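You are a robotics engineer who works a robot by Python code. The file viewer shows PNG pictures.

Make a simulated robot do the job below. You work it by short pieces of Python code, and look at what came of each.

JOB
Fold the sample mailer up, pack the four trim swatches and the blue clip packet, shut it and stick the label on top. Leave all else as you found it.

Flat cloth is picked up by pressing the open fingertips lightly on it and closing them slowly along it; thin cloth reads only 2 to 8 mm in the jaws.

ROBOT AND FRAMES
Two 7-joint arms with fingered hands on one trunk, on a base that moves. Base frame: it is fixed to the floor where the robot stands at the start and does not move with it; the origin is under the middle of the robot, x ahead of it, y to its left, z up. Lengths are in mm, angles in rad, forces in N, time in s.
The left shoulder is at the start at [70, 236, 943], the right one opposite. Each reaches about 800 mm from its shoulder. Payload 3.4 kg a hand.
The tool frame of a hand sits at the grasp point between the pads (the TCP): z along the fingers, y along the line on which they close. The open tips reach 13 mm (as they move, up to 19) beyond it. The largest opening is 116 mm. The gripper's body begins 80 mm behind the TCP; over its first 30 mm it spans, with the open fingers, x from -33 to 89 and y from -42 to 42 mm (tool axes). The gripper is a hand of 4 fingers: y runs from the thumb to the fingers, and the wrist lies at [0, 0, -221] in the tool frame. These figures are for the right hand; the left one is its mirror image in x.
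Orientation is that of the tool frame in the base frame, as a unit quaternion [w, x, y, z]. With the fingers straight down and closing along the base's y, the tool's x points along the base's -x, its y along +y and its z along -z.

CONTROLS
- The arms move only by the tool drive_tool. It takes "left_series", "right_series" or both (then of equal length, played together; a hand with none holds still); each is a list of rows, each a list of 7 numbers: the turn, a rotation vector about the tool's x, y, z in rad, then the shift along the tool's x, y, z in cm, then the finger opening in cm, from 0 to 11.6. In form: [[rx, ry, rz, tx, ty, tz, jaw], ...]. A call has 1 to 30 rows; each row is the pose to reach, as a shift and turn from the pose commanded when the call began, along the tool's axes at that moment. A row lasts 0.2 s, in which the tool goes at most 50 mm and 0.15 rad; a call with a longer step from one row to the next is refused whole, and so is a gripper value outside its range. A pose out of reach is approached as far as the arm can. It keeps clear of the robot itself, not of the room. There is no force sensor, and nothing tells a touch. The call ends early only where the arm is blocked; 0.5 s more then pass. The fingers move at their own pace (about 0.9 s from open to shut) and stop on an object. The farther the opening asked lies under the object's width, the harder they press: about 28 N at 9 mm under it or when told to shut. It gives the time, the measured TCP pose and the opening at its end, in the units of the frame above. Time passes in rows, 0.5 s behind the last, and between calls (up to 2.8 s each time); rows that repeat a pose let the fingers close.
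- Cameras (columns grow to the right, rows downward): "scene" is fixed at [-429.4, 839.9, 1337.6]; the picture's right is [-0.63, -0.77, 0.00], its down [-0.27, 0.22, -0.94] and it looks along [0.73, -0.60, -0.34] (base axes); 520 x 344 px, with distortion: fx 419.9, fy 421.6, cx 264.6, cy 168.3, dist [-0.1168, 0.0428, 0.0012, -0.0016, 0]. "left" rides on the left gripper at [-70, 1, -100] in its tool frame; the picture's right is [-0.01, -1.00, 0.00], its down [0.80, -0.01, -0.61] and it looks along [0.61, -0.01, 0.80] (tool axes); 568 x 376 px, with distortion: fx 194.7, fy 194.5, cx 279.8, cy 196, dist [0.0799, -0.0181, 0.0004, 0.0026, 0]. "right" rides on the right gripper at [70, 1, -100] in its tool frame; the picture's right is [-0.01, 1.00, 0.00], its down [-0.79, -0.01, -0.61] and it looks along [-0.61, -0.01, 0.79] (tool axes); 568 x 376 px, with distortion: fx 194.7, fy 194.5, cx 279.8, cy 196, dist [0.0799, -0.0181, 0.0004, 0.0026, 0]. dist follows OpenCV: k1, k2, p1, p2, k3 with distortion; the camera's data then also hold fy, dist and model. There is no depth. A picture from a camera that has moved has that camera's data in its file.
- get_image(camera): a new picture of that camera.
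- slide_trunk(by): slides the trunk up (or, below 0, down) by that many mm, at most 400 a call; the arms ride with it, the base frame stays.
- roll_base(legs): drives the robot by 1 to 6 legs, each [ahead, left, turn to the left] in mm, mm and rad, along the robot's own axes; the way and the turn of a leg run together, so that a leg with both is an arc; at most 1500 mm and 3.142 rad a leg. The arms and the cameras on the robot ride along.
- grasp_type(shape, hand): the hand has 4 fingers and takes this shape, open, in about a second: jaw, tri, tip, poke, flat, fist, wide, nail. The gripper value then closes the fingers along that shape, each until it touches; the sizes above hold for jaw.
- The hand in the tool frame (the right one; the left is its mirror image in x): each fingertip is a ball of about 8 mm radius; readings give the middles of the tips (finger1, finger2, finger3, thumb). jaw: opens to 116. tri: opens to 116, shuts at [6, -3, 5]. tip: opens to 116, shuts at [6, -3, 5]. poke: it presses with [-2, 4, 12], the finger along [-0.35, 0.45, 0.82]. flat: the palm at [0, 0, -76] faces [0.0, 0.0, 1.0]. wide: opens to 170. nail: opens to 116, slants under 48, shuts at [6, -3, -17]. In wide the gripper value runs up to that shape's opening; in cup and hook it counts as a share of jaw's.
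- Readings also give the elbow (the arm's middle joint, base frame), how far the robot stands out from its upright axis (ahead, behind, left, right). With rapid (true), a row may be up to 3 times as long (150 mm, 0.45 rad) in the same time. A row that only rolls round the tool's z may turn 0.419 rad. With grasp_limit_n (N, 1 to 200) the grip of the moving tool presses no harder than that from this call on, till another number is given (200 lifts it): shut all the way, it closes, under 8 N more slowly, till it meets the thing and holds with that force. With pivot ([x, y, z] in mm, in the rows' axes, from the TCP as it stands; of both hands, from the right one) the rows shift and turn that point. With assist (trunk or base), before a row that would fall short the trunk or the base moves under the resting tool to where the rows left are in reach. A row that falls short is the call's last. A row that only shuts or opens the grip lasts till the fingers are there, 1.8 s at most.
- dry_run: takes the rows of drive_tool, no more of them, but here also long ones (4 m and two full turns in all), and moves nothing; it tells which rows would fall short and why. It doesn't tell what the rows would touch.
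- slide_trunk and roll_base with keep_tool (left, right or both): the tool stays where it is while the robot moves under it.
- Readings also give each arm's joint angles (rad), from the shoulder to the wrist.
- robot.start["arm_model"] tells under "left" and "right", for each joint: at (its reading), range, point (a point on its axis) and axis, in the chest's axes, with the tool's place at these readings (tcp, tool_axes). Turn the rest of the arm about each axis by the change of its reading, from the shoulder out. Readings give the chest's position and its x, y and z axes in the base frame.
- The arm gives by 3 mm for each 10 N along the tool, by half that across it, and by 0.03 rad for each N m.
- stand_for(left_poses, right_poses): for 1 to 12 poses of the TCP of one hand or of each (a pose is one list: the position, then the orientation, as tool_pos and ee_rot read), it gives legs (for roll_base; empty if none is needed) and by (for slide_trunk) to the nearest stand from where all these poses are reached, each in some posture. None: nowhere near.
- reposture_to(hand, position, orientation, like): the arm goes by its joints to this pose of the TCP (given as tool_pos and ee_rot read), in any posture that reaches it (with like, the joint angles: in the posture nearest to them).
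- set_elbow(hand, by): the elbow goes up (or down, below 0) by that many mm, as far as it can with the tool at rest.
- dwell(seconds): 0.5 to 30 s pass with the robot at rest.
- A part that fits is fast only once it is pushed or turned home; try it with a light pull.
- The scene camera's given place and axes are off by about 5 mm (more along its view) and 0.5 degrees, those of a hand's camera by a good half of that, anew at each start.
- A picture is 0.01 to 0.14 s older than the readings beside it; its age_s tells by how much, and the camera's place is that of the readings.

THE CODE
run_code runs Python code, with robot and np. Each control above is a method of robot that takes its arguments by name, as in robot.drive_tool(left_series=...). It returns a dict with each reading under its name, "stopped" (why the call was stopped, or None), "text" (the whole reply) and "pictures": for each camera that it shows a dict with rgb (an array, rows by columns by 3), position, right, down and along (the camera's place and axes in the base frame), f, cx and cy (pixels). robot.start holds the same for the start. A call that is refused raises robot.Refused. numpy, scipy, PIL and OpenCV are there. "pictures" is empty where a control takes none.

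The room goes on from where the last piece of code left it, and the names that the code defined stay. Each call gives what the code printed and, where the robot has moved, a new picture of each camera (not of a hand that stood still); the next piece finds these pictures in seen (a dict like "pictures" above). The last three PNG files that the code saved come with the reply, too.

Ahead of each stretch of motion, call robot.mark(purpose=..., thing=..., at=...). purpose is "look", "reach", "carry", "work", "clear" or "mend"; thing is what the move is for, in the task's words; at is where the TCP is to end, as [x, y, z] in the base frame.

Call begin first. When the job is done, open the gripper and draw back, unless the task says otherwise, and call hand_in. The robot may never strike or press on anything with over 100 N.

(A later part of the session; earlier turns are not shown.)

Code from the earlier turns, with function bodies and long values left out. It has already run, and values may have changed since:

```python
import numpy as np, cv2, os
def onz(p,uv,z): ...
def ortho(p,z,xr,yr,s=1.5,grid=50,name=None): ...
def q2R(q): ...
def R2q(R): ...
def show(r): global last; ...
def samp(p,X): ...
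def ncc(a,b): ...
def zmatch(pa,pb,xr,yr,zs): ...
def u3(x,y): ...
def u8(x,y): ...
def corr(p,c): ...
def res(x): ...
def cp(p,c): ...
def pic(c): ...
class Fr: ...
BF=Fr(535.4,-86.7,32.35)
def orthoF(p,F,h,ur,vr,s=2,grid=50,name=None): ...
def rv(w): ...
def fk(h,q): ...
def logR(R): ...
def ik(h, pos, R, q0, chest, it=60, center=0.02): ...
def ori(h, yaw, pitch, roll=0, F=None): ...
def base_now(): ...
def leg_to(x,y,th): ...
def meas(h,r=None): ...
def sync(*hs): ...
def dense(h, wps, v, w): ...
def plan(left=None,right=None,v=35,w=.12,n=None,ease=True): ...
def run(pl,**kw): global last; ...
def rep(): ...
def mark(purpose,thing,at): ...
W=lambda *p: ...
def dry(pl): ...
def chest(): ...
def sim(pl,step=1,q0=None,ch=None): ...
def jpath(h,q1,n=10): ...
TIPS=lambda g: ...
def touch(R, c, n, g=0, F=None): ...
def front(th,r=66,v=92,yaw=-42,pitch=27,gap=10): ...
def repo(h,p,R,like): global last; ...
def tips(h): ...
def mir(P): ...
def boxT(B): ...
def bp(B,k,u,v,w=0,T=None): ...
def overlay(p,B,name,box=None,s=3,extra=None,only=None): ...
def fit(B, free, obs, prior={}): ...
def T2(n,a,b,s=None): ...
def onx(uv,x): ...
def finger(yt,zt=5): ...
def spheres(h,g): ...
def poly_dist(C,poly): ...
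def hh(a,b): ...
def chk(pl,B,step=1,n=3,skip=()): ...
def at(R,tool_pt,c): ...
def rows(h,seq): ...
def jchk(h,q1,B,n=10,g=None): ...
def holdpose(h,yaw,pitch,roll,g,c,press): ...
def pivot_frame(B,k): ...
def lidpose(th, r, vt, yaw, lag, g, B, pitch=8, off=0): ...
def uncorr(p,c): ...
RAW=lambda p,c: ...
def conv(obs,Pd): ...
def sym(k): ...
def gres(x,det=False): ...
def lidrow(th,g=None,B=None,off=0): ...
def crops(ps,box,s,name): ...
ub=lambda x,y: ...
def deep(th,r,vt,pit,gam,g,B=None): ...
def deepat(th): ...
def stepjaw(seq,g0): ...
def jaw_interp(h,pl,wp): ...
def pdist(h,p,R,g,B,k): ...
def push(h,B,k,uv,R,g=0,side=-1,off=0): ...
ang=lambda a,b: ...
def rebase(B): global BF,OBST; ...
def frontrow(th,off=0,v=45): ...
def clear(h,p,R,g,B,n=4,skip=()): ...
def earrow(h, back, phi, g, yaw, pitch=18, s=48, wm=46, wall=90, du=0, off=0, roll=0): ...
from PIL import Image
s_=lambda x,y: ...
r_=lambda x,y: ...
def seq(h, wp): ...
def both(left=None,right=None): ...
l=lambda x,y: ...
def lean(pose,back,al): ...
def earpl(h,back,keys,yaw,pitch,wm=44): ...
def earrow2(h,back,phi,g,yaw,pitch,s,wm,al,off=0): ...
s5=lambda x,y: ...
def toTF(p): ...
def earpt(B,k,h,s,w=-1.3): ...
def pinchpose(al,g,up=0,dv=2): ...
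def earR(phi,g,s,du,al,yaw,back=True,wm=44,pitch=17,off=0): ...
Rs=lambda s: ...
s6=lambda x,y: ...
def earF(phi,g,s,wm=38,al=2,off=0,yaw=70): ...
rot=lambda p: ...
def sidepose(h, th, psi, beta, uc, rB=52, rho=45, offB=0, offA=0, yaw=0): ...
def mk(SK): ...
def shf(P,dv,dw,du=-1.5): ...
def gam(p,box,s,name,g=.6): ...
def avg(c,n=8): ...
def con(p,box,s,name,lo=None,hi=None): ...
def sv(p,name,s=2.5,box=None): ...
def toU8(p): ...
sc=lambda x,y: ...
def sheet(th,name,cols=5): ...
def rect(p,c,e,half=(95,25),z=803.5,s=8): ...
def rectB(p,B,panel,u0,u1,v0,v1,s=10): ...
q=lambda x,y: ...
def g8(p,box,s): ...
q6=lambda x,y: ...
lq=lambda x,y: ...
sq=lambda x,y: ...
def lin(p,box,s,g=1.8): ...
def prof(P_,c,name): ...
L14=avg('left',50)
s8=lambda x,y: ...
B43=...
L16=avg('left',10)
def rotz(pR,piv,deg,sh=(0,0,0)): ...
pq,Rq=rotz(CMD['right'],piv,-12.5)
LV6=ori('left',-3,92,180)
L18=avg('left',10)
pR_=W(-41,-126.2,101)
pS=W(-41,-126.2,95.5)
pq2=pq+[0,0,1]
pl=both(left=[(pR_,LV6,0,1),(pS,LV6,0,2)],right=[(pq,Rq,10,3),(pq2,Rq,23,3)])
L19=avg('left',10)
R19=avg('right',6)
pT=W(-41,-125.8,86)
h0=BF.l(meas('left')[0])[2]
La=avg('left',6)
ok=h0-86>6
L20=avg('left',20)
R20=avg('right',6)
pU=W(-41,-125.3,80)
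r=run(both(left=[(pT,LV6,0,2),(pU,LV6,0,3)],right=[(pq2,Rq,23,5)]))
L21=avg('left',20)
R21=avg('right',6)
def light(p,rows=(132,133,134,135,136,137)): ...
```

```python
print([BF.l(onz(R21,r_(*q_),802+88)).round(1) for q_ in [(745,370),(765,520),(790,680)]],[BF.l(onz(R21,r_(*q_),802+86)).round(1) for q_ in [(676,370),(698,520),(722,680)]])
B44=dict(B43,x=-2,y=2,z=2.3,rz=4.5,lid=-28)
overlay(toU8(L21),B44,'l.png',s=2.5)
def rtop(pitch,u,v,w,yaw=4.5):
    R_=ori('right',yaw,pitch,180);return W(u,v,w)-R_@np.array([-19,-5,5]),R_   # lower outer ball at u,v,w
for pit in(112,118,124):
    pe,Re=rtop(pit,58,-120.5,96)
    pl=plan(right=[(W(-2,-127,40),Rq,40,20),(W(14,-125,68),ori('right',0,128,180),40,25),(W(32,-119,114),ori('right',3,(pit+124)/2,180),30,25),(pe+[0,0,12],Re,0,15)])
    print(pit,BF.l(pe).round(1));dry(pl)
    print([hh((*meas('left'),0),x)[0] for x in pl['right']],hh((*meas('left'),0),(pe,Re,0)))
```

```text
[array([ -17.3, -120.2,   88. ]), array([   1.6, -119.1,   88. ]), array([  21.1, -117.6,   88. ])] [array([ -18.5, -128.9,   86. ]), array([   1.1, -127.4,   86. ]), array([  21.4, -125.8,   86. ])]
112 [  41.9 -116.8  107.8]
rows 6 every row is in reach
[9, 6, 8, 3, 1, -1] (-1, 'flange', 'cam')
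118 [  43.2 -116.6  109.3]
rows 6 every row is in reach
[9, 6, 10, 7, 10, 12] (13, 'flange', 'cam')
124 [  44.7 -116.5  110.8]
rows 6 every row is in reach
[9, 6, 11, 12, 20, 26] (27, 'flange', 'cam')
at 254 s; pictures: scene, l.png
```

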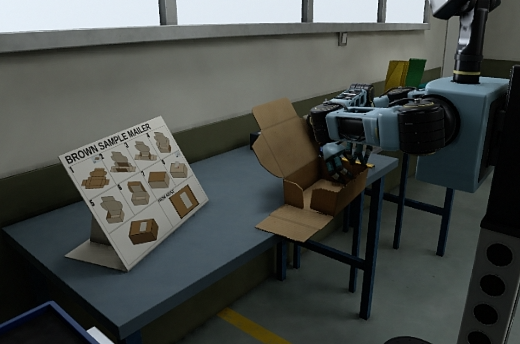

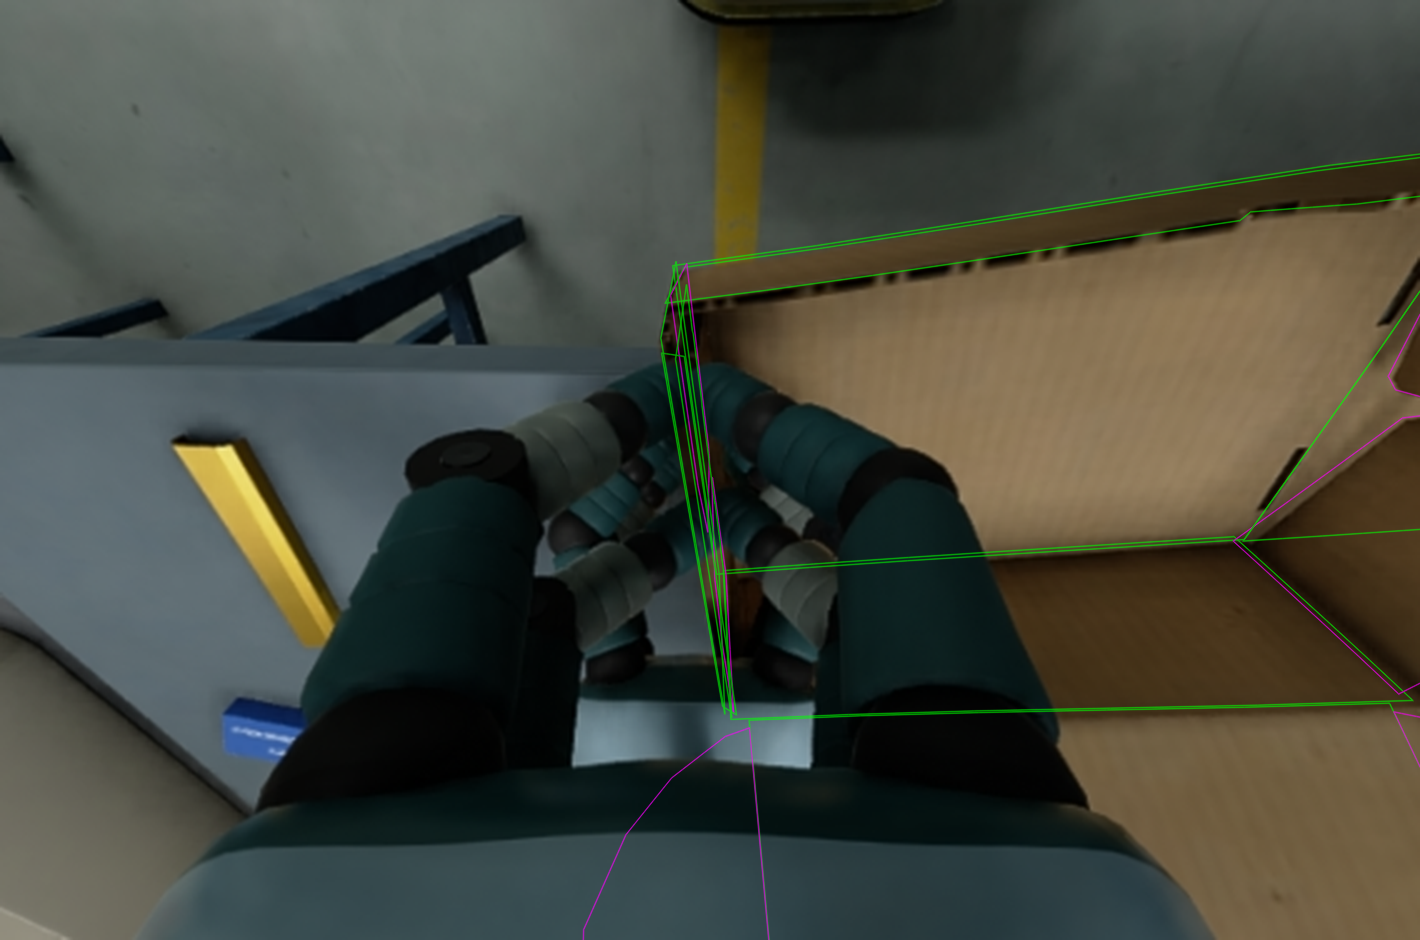

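```python
pe,Re=rtop(120,58,-118.8,96)
pl=plan(right=[(W(0,-127,40),Rq,38,15),(W(16,-125,68),ori('right',0,128,180),38,20),(W(34,-118,114),ori('right',3,123,180),30,22),(pe+[0,0,7],Re,0,10)])
pl['right']+= [pl['right'][-1]]
print([hh((*meas('left'),0),x)[0] for x in pl['right']],[round(x[2]) for x in pl['right']])
mark('reach','top of the right wall of the mailer',pe)
r=run(pl,grasp_limit_n=200)
print(tips('left'),tips('right'))
L22=avg('left',10);R22=avg('right',6);sv(R22,'r.png');Image.fromarray(lin(L22,(235,100,335,280),6,2.0)).save('a.png')
```

```text
[10, 8, 10, 13, 13, 16, 18, 18] [38, 38, 38, 30, 30, 0, 0, 0]
t 256.7
left F [ -43.4 -127.1   95.8] err [-2.4 -1.8 15.8] rot [-0.01  -0.009 -0.004] gap 0.0 q [ 1.39 -0.18 -1.44  1.29  1.38 -1.67 -0.14] elb [-94. 177. 289.]
right F [  42.8 -115.5  115.9] err [-0.9 -0.5 -0.9] rot [ 0.002 -0.002  0.002] gap 0.0 q [ 1.57  0.3  -1.68  1.02  1.93 -1.91 -0.93] elb [-100. -273.  333.]
[[ -62.8 -131.5   93. ]
 [ -24.2 -124.9   95.5]
 [ -23.4 -115.7   89.2]
 [ -62.  -119.8   91.8]] [[  24.3 -111.2  121.8]
 [  56.4 -110.   102.8]
 [  57.7 -119.1  102.2]
 [  24.5 -120.   122.7]]
at 257 s; pictures: scene, right, r.png, a.png
```

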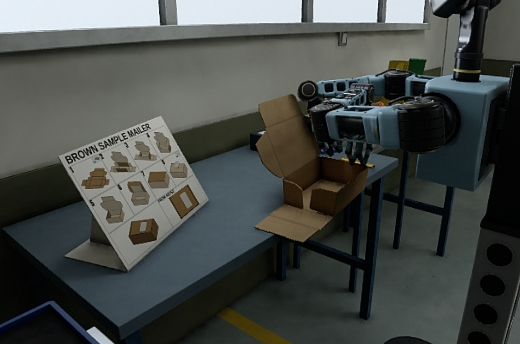

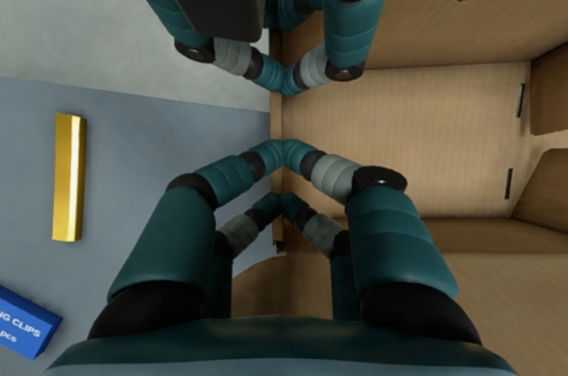

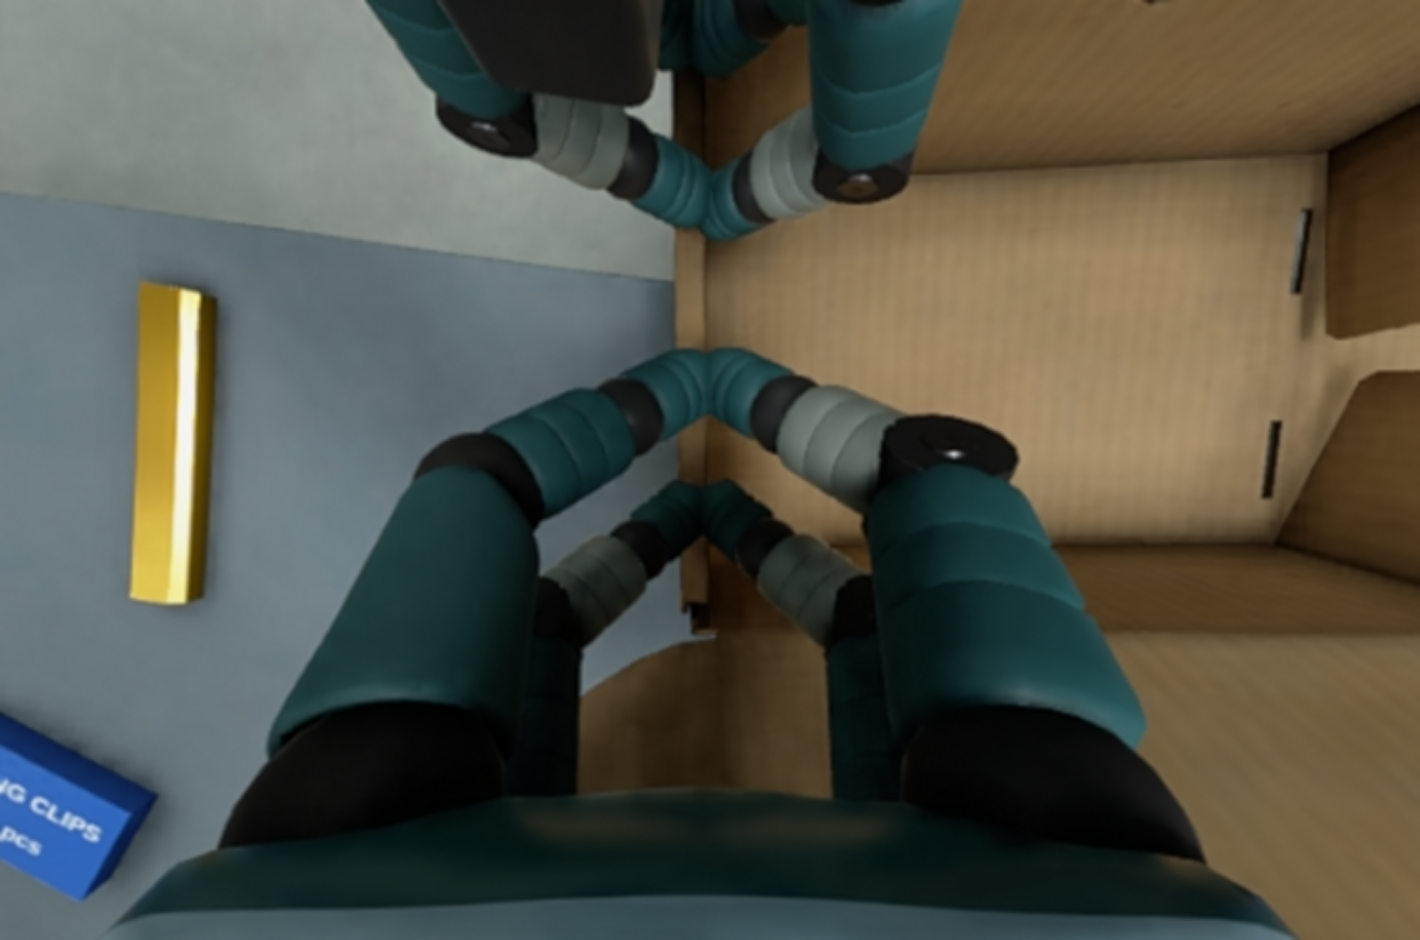

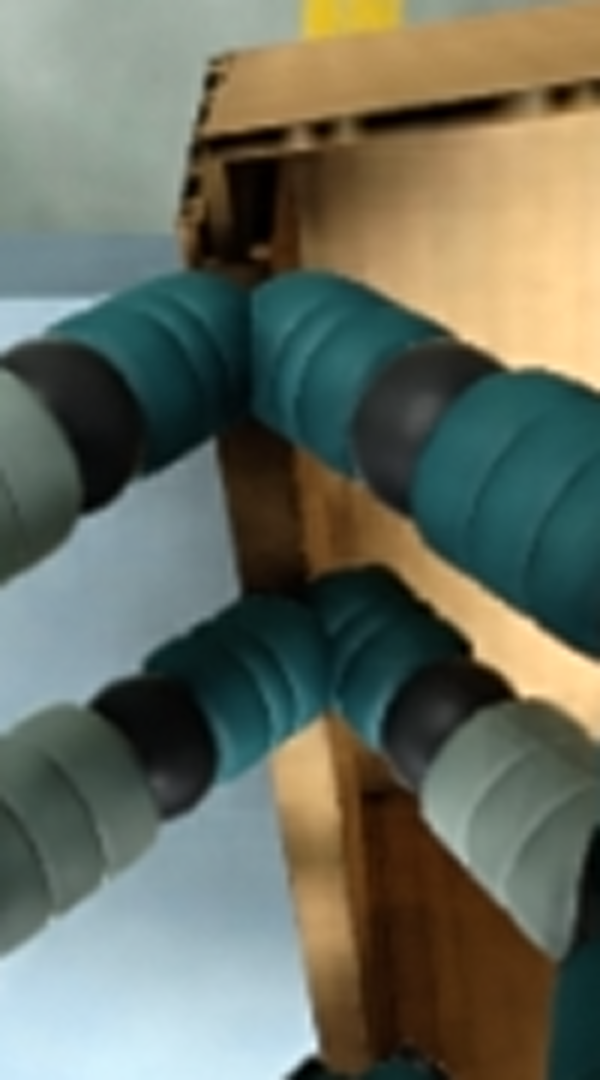

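```python
pe1=pe+BF.R@[0.5,2,0]
pe2=pe1+[0,0,-12.5]
mark('work','right inner wall of the mailer: press its top down so the tabs drop in',pe2)
r=run(both(left=[(pU,LV6,0,2),(pT,LV6,0,3)],right=[(pe1+[0,0,3],Re,0,1),(pe2,Re,0,4)]))
print(tips('left'),tips('right'));print([l for l in r['text'].split('\n') if 'click' in l.lower() or 'sound' in l.lower() or 'hear' in l.lower()])
L23=avg('left',10);R23=avg('right',10);Image.fromarray(lin(R23,(240,130,330,280),7,2.2)).save('r.png');Image.fromarray(lin(L23,(235,100,335,310),5,2.0)).save('a.png')
S23=avg('scene',20);con(S23,(255,130,385,260),8,'s.png')
```

```text
t 258.1
left F [ -43.3 -126.8   95.3] err [-2.3 -1.   9.3] rot [-0.005 -0.012  0.   ] gap 0.0 q [ 1.39 -0.18 -1.44  1.28  1.38 -1.67 -0.15] elb [-94. 177. 289.]
right F [  45.6 -115.2  106.6] err [ 1.4 -2.3  9.3] rot [-0.001 -0.012  0.003] gap 0.0 q [ 1.56  0.28 -1.68  1.    1.91 -1.9  -0.94] elb [-101. -271.  324.]
[[ -62.9 -132.1   92.3]
 [ -24.  -125.1   93.7]
 [ -23.3 -115.3   88.8]
 [ -62.  -119.6   91.3]] [[  27.1 -111.   112.3]
 [  59.6 -109.1   93.1]
 [  61.  -118.5   94.2]
 [  27.3 -119.7  113.2]]
[]
at 258 s; pictures: scene, right, r.png, a.png, s.png
```

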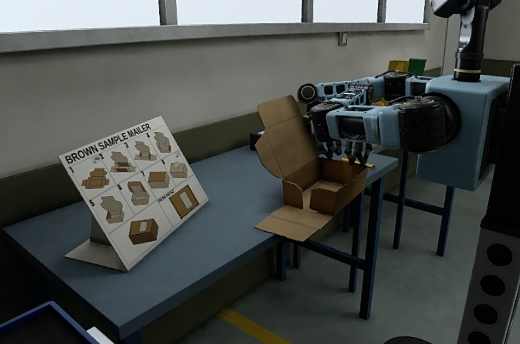

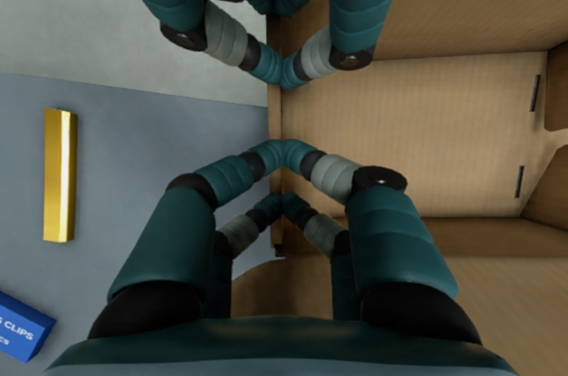

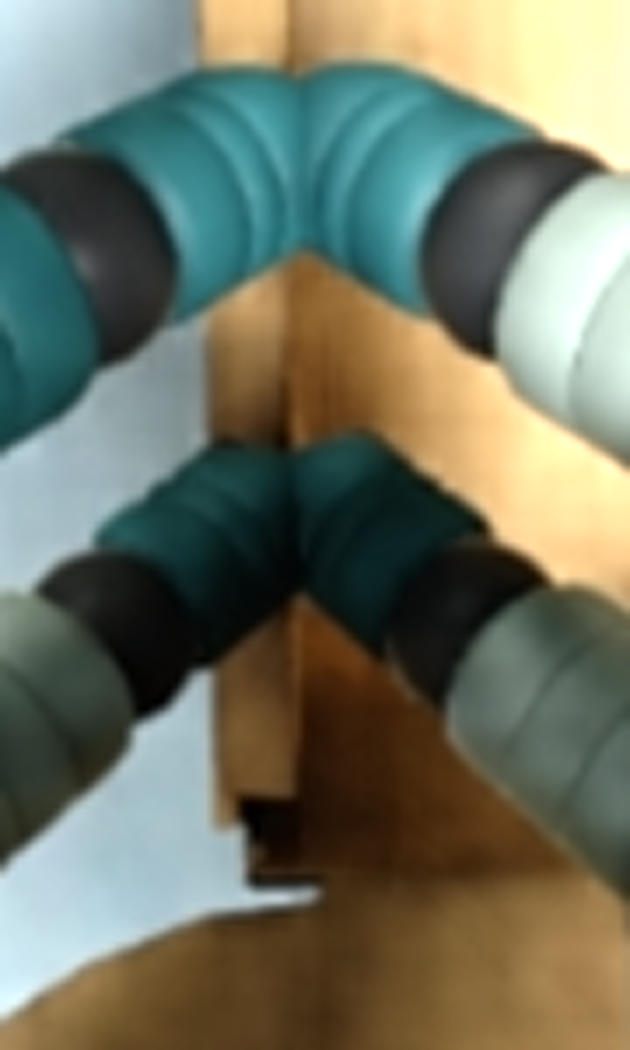

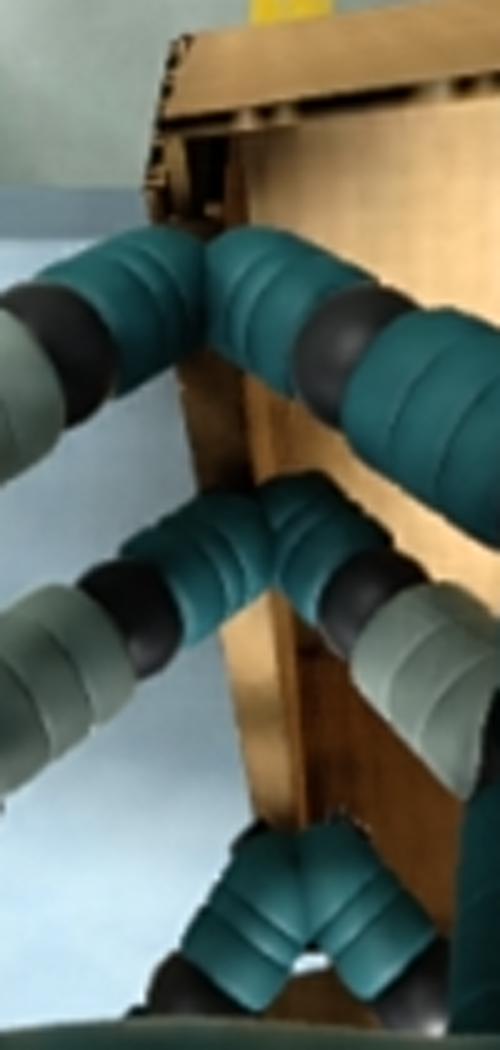

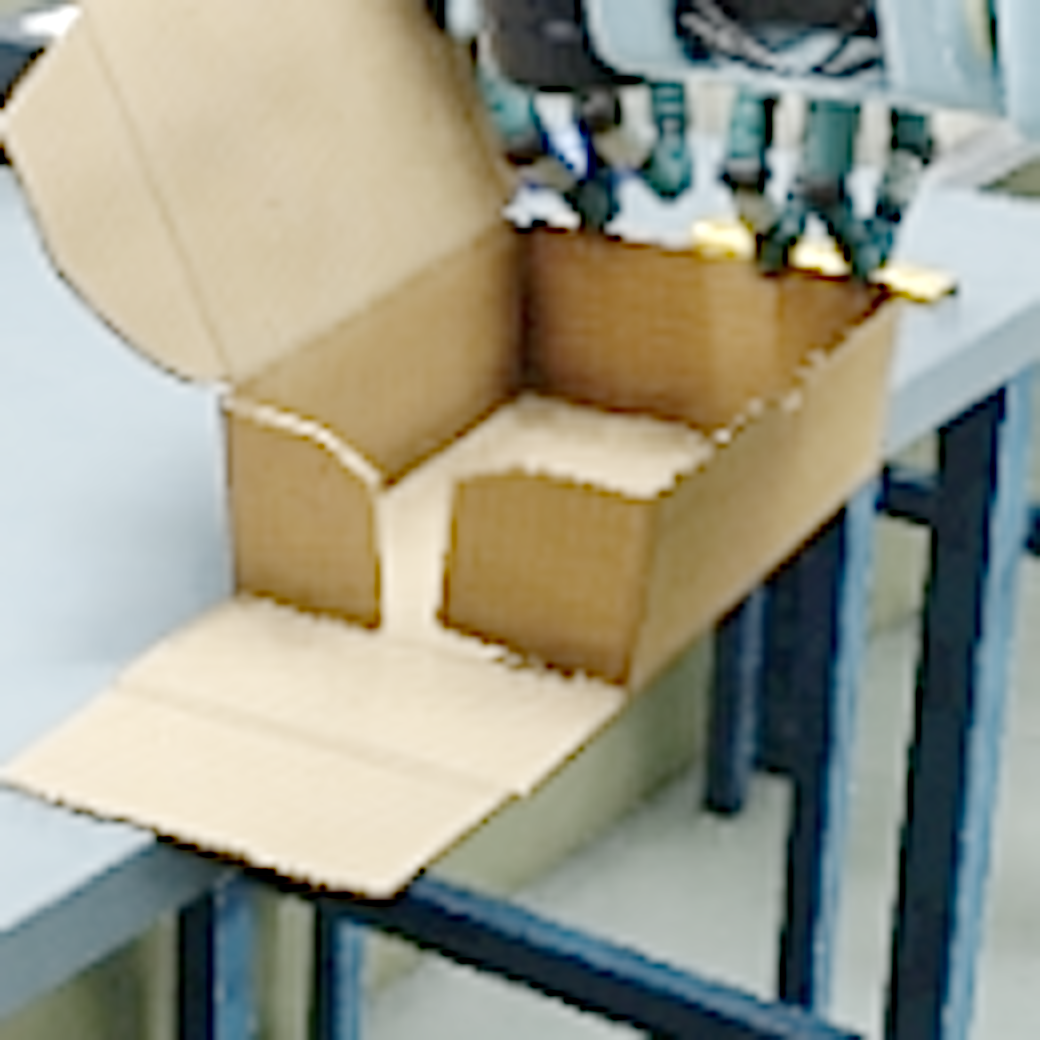

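```python
LV7=ori('left',4.5,90,180)
pV=W(-34,-30,118)
pl=plan(left=[(W(-43,-126,104),LV6,0,14),(W(-42,-105,114),LV6,0,25),(pV,LV7,50,40)])
print([hh(x,(*meas('right'),0))[0] for x in pl['left']])
mark('reach','left ears of the mailer',pV)
r=run(pl)
L24=avg('left',30);sv(L24,'l.png');S24=avg('scene',10);R24=avg('right',6)
Image.fromarray(lin(L24,(150,100,230,290),6,2.5)).save('a.png')
```

```text
[15, 17, 18, 19, 30, 32]
t 260.7
left F [-34.7 -30.4 119.1] err [-0.7 -0.4  1.1] rot [-0.004 -0.002 -0.002] gap 49.4 q [ 1.38  0.17 -1.36  1.69  1.4  -1.76  0.02] elb [-78. 270. 289.]
right F [  45.8 -115.3  106.5] err [ 1.6 -2.4  9.2] rot [-0.003 -0.01   0.001] gap 0.0 q [ 1.56  0.29 -1.68  1.    1.91 -1.9  -0.94] elb [-101. -271.  324.]
at 261 s; pictures: scene, left, l.png, a.png
```

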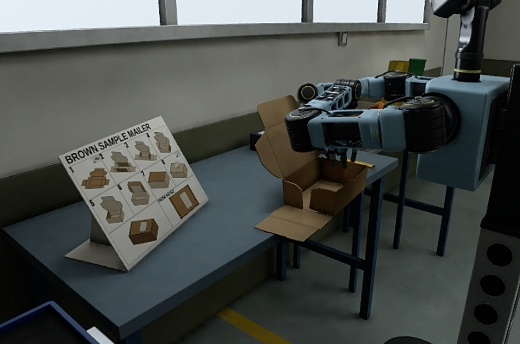

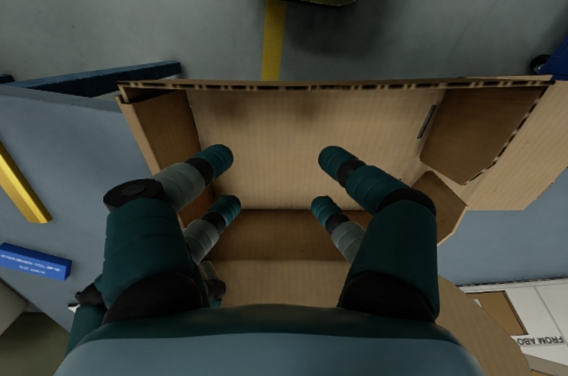

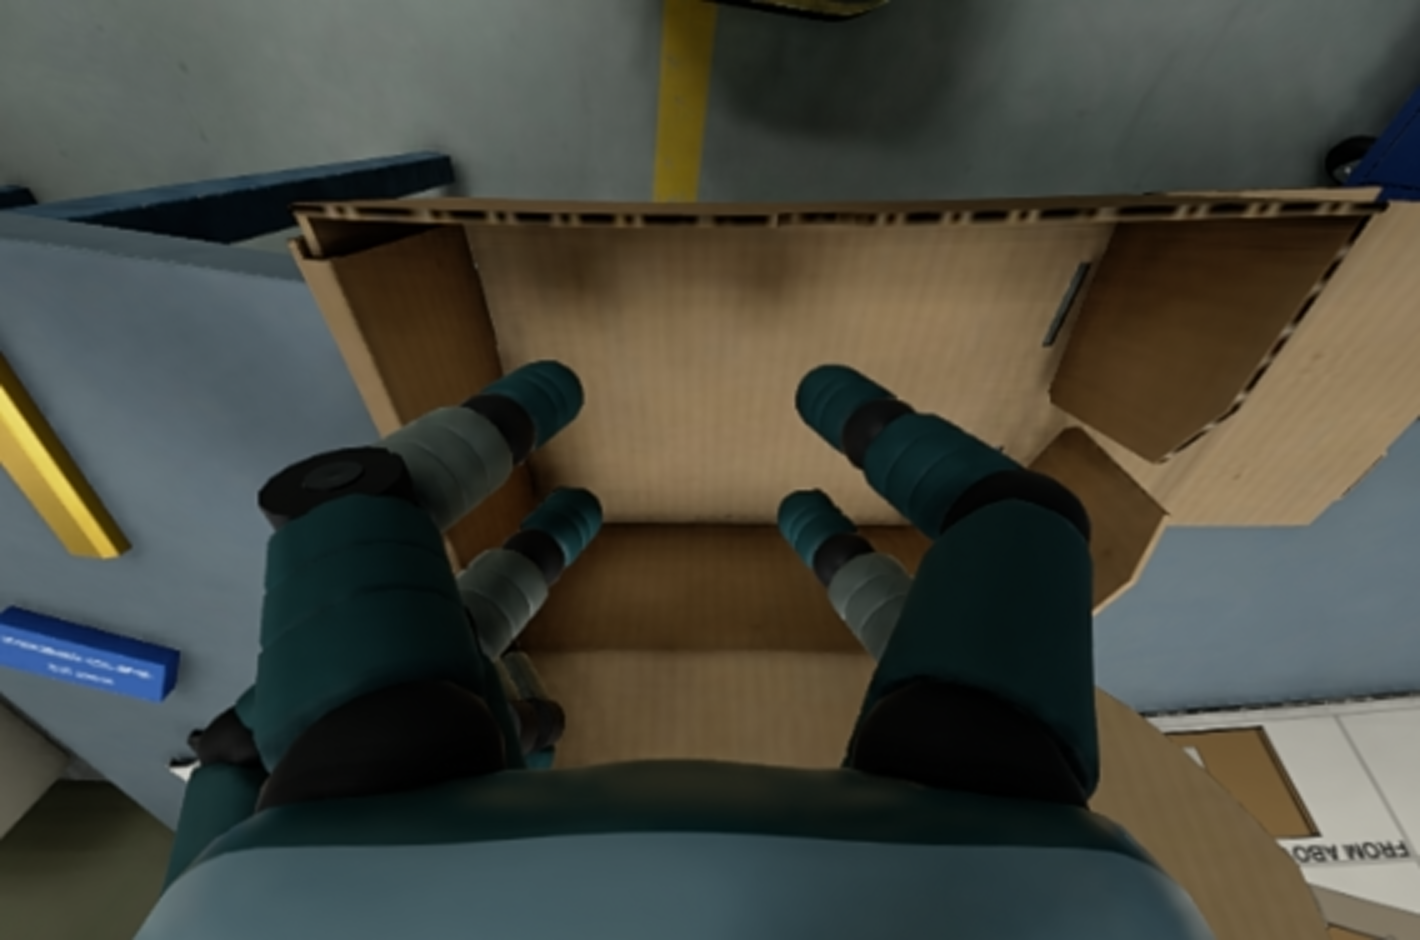

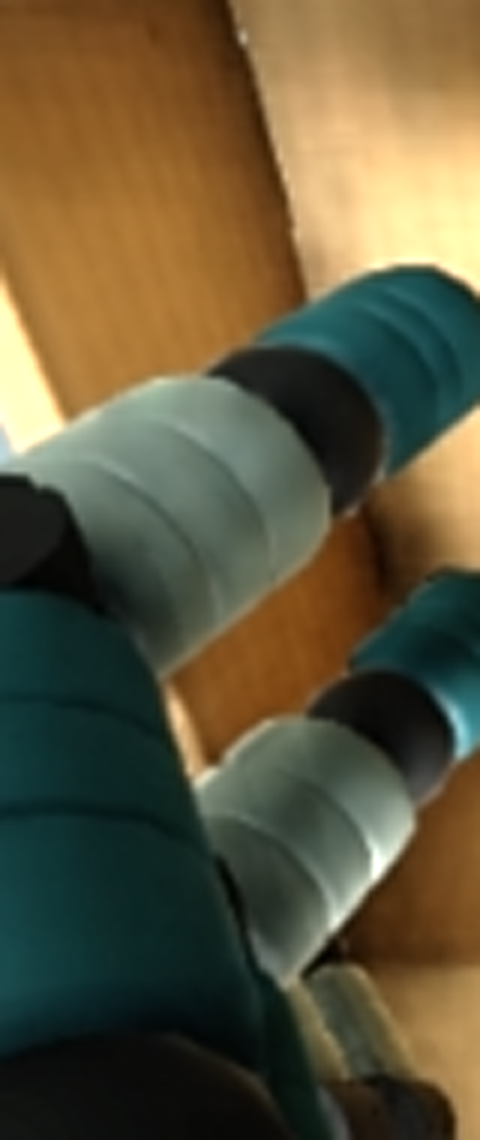

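```python
L24=avg('left',60)
a=con(L24,(178,92,210,148),16,None);b=con(L24,(108,72,164,128),16,None)
Image.fromarray(np.concatenate([a,b],1)).save('a.png')
obs=[(L24,('base',-26.6,122.3),r_(1042,346)),(L24,('base',-60.6,122.3),r_(1081,262)),
(L24,('eBL',84,201),r_(1066,428)),(L24,('eBL',146,205),r_(1166,514)),(L24,('eFL',-84,201),r_(1048,395)),(L24,('eFL',-146,205),r_(1160,461)),(L24,('eBL',158,180),r_(1133,580)),(L24,('eFL',-158,180),r_(1232,407)),
(L24,('front',-163,-10),r_(778,222)),(L24,('front',-163,-127),r_(296,213)),(L24,('front',-163,127),r_(1383,212)),(L24,('sideR',-83,-214),r_(296,243)),(L24,('inL',76,302),r_(1310,524)),
(S23,('inL',76,302),s8(0,772)),(S23,('inL',-76,302),s8(392,890)),(S23,('sideL',-83,131),s8(626,692)),(S23,('sideL',83,131),s8(237,597)),(S23,('front',-163,127),s8(652,497)),(S23,('back',164,127),s8(222,397)),
(S23,('eBL',146,205),s8(378,485)),(S23,('eFL',-146,205),s8(456,480)),(S23,('eBL',88,205),s8(380,622)),(S23,('eFL',-88,205),s8(441,612)),(S23,('base',80.7,-122.5),s8(524,397)),(S23,('dustL',293,194),s8(0,132))]
B45=fit(dict(B44,lid=-15),['x','y','z','rx','ry','rz','sideL','sideR','front','back','eFL','eBL','lid'],obs,dict(z=2))
overlay(toU8(L24),B45,'l.png',s=2.5)
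for k_,q_ in [('eFL',(-96,185)),('eBL',(96,185)),('eFL',(-96,205)),('eBL',(96,205)),('eFL',(-146,205)),('eBL',(146,205))]: print(k_,q_,bp(B45,k_,*q_).round(1))
```

```text
{'x': 0.3, 'y': 6.2, 'z': 4.0, 'rx': -0.3, 'ry': 0.3, 'rz': 4.9, 'sideL': 0.8, 'sideR': 90.6, 'front': 83.8, 'back': 84.7, 'eFL': 87.4, 'eBL': 74.6, 'lid': -19.3} res [0.4 0.7 0.5 0.6 1.6 1.  1.  0.7 1.1 0.3 2.4 0.6 0.3 0.9 0.7 0.6 1.1 0.9 0.6 0.9 1.  0.6 0.5 0.8 2.2]
eFL (-96, 185) [-36.3 132.   22.4]
eBL (96, 185) [ 15.6 149.2  21. ]
eFL (-96, 205) [-16.5 134.6  24.5]
eBL (96, 205) [ -4.  152.8  22.9]
eFL (-146, 205) [-21.7 134.4  74.2]
eBL (146, 205) [  0.9 153.5  72.6]
at 261 s; pictures: a.png, l.png
```

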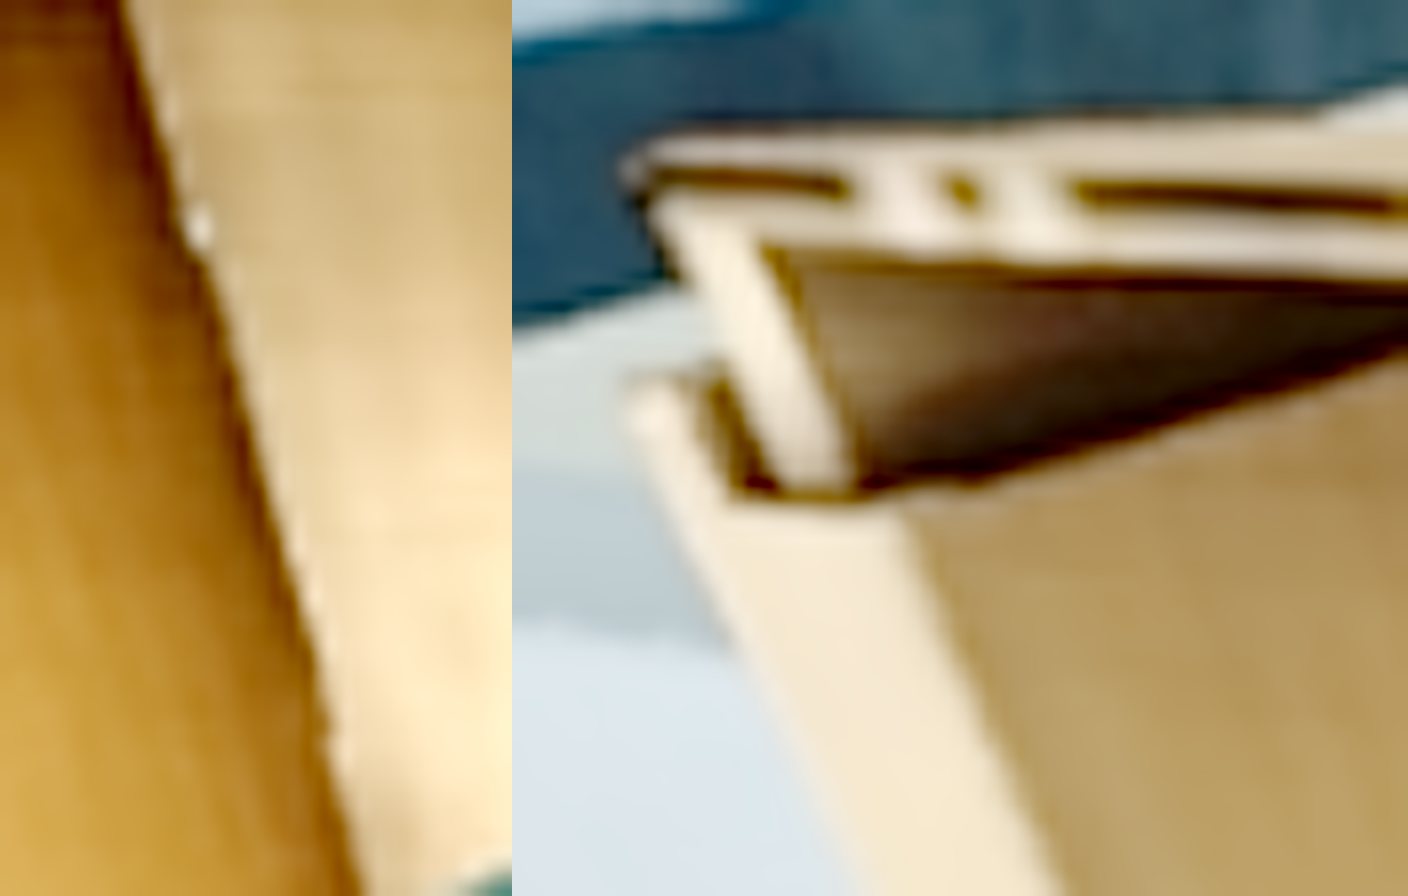

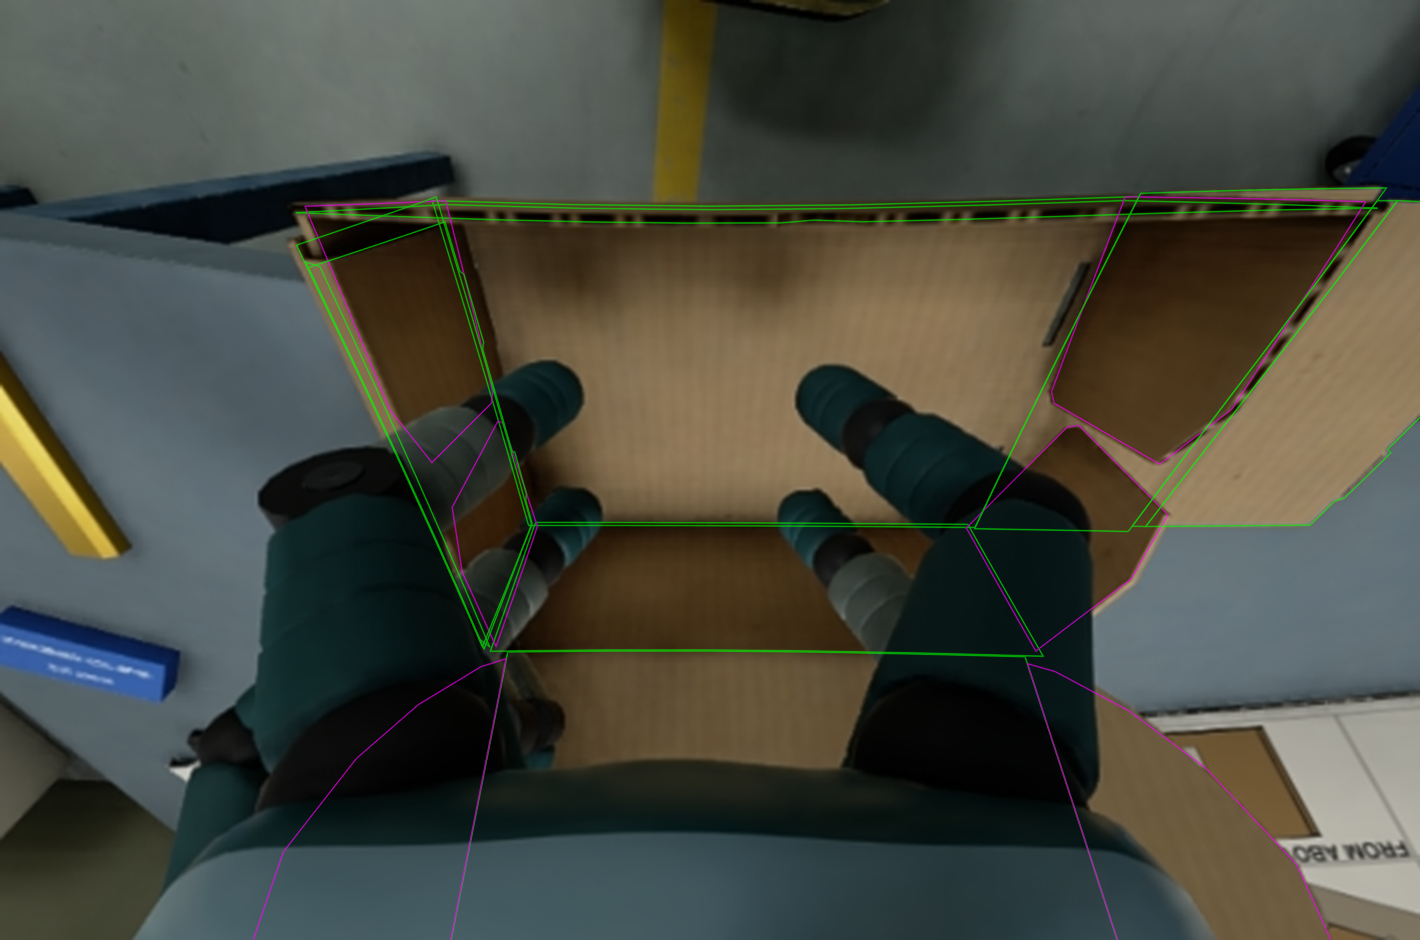

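```python
pW=W(-11,141,112);pX=W(-11,141,29);pY=W(-11,128,28)
pl=plan(left=[(W(-16,110,120),LV7,52,45),(pW,LV7,52,30),(pX,LV7,52,28)])
chk(pl,B45,2,2)
mark('reach','left ears of the mailer',pY)
run(pl)
r=run(both(left=[(pY,LV7,0,3),(pY,LV7,0,3)]),grasp_limit_n=25)
print(tips('left'))
pZ=W(-11,124,17)
mark('work','end walls of the mailer: pull them upright by the ears',pZ)
r=run(both(left=[(pZ,LV7,0,4)]))
print(tips('left'),tips('right'));print([l for l in r['text'].split('\n') if 'click' in l.lower() or 'sound' in l.lower() or 'hear' in l.lower()])
L25=avg('left',30);sv(L25,'l.png');con(L25,(0,205,60,275),14,'a.png');R25=avg('right',6);sv(R25,'r.png')
```

```text
l 0 [-31.  -5. 119.] [(40, 'front', 'tipc+'), (75, 'inR', 'disb+')] hands 34
l 2 [-21.  77. 120.] [(30, 'eFL', 'tipc-'), (49, 'eBL', 'tipb-')] hands 87
l 4 [-11. 140. 114.] [(31, 'eBL', 'tipb-'), (33, 'eFL', 'tipc+')] hands 142
l 6 [-11. 141.  79.] [(13, 'eBL', 'tipb-'), (20, 'eFL', 'tipc+')] hands 143
l 8 [-11. 141.  29.] [(12, 'base', 'tipc+'), (12, 'sideL', 'tipc-')] hands 155
t 263.1
left F [-11.4 141.7  29.7] err [-0.4  0.7  0.7] rot [-0.004 -0.002 -0.002] gap 51.4 q [ 1.21  0.76 -1.42  1.97  1.3  -1.57 -0.26] elb [-138.  420.  257.]
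right F [  45.9 -114.9  106.5] err [ 1.7 -2.   9.2] rot [-0.004 -0.012 -0.001] gap 0.0 q [ 1.57  0.29 -1.67  1.01  1.92 -1.9  -0.93] elb [-102. -272.  326.]
t 264.8
left F [-11.3 128.6  29.1] err [-0.3  0.6  1.1] rot [-0.006 -0.002 -0.002] gap 3.7 q [ 1.21  0.71 -1.43  1.95  1.29 -1.58 -0.24] elb [-133.  406.  255.]
right F [  46.  -115.   106.5] err [ 1.8 -2.1  9.2] rot [-0.004 -0.012 -0.001] gap 0.0 q [ 1.57  0.29 -1.67  1.01  1.92 -1.9  -0.93] elb [-102. -272.  326.]
[[-28.9 114.8  24.2]
 [  8.1 121.5  24.4]
 [  7.4 139.   24. ]
 [-30.8 137.6  24.3]]
t 266.2
left F [-11.1 122.3  24.8] err [-0.1 -1.7  7.8] rot [-0.007 -0.008 -0.004] gap 0.0 q [ 1.2   0.7  -1.43  1.94  1.27 -1.57 -0.24] elb [-132.  405.  248.]
right F [  45.9 -115.   106.4] err [ 1.7 -2.1  9.1] rot [-0.002 -0.016  0.001] gap 0.0 q [ 1.57  0.29 -1.67  1.    1.91 -1.9  -0.93] elb [-102. -272.  326.]
[[-29.1 113.4  22.1]
 [  9.1 117.8  19.6]
 [  7.7 130.2  20.5]
 [-29.7 126.   20.9]] [[  27.3 -110.8  112. ]
 [  59.2 -109.    92.8]
 [  61.3 -118.4   94.1]
 [  27.5 -119.5  112.9]]
[]
at 266 s; pictures: scene, left, l.png, a.png, r.png
```

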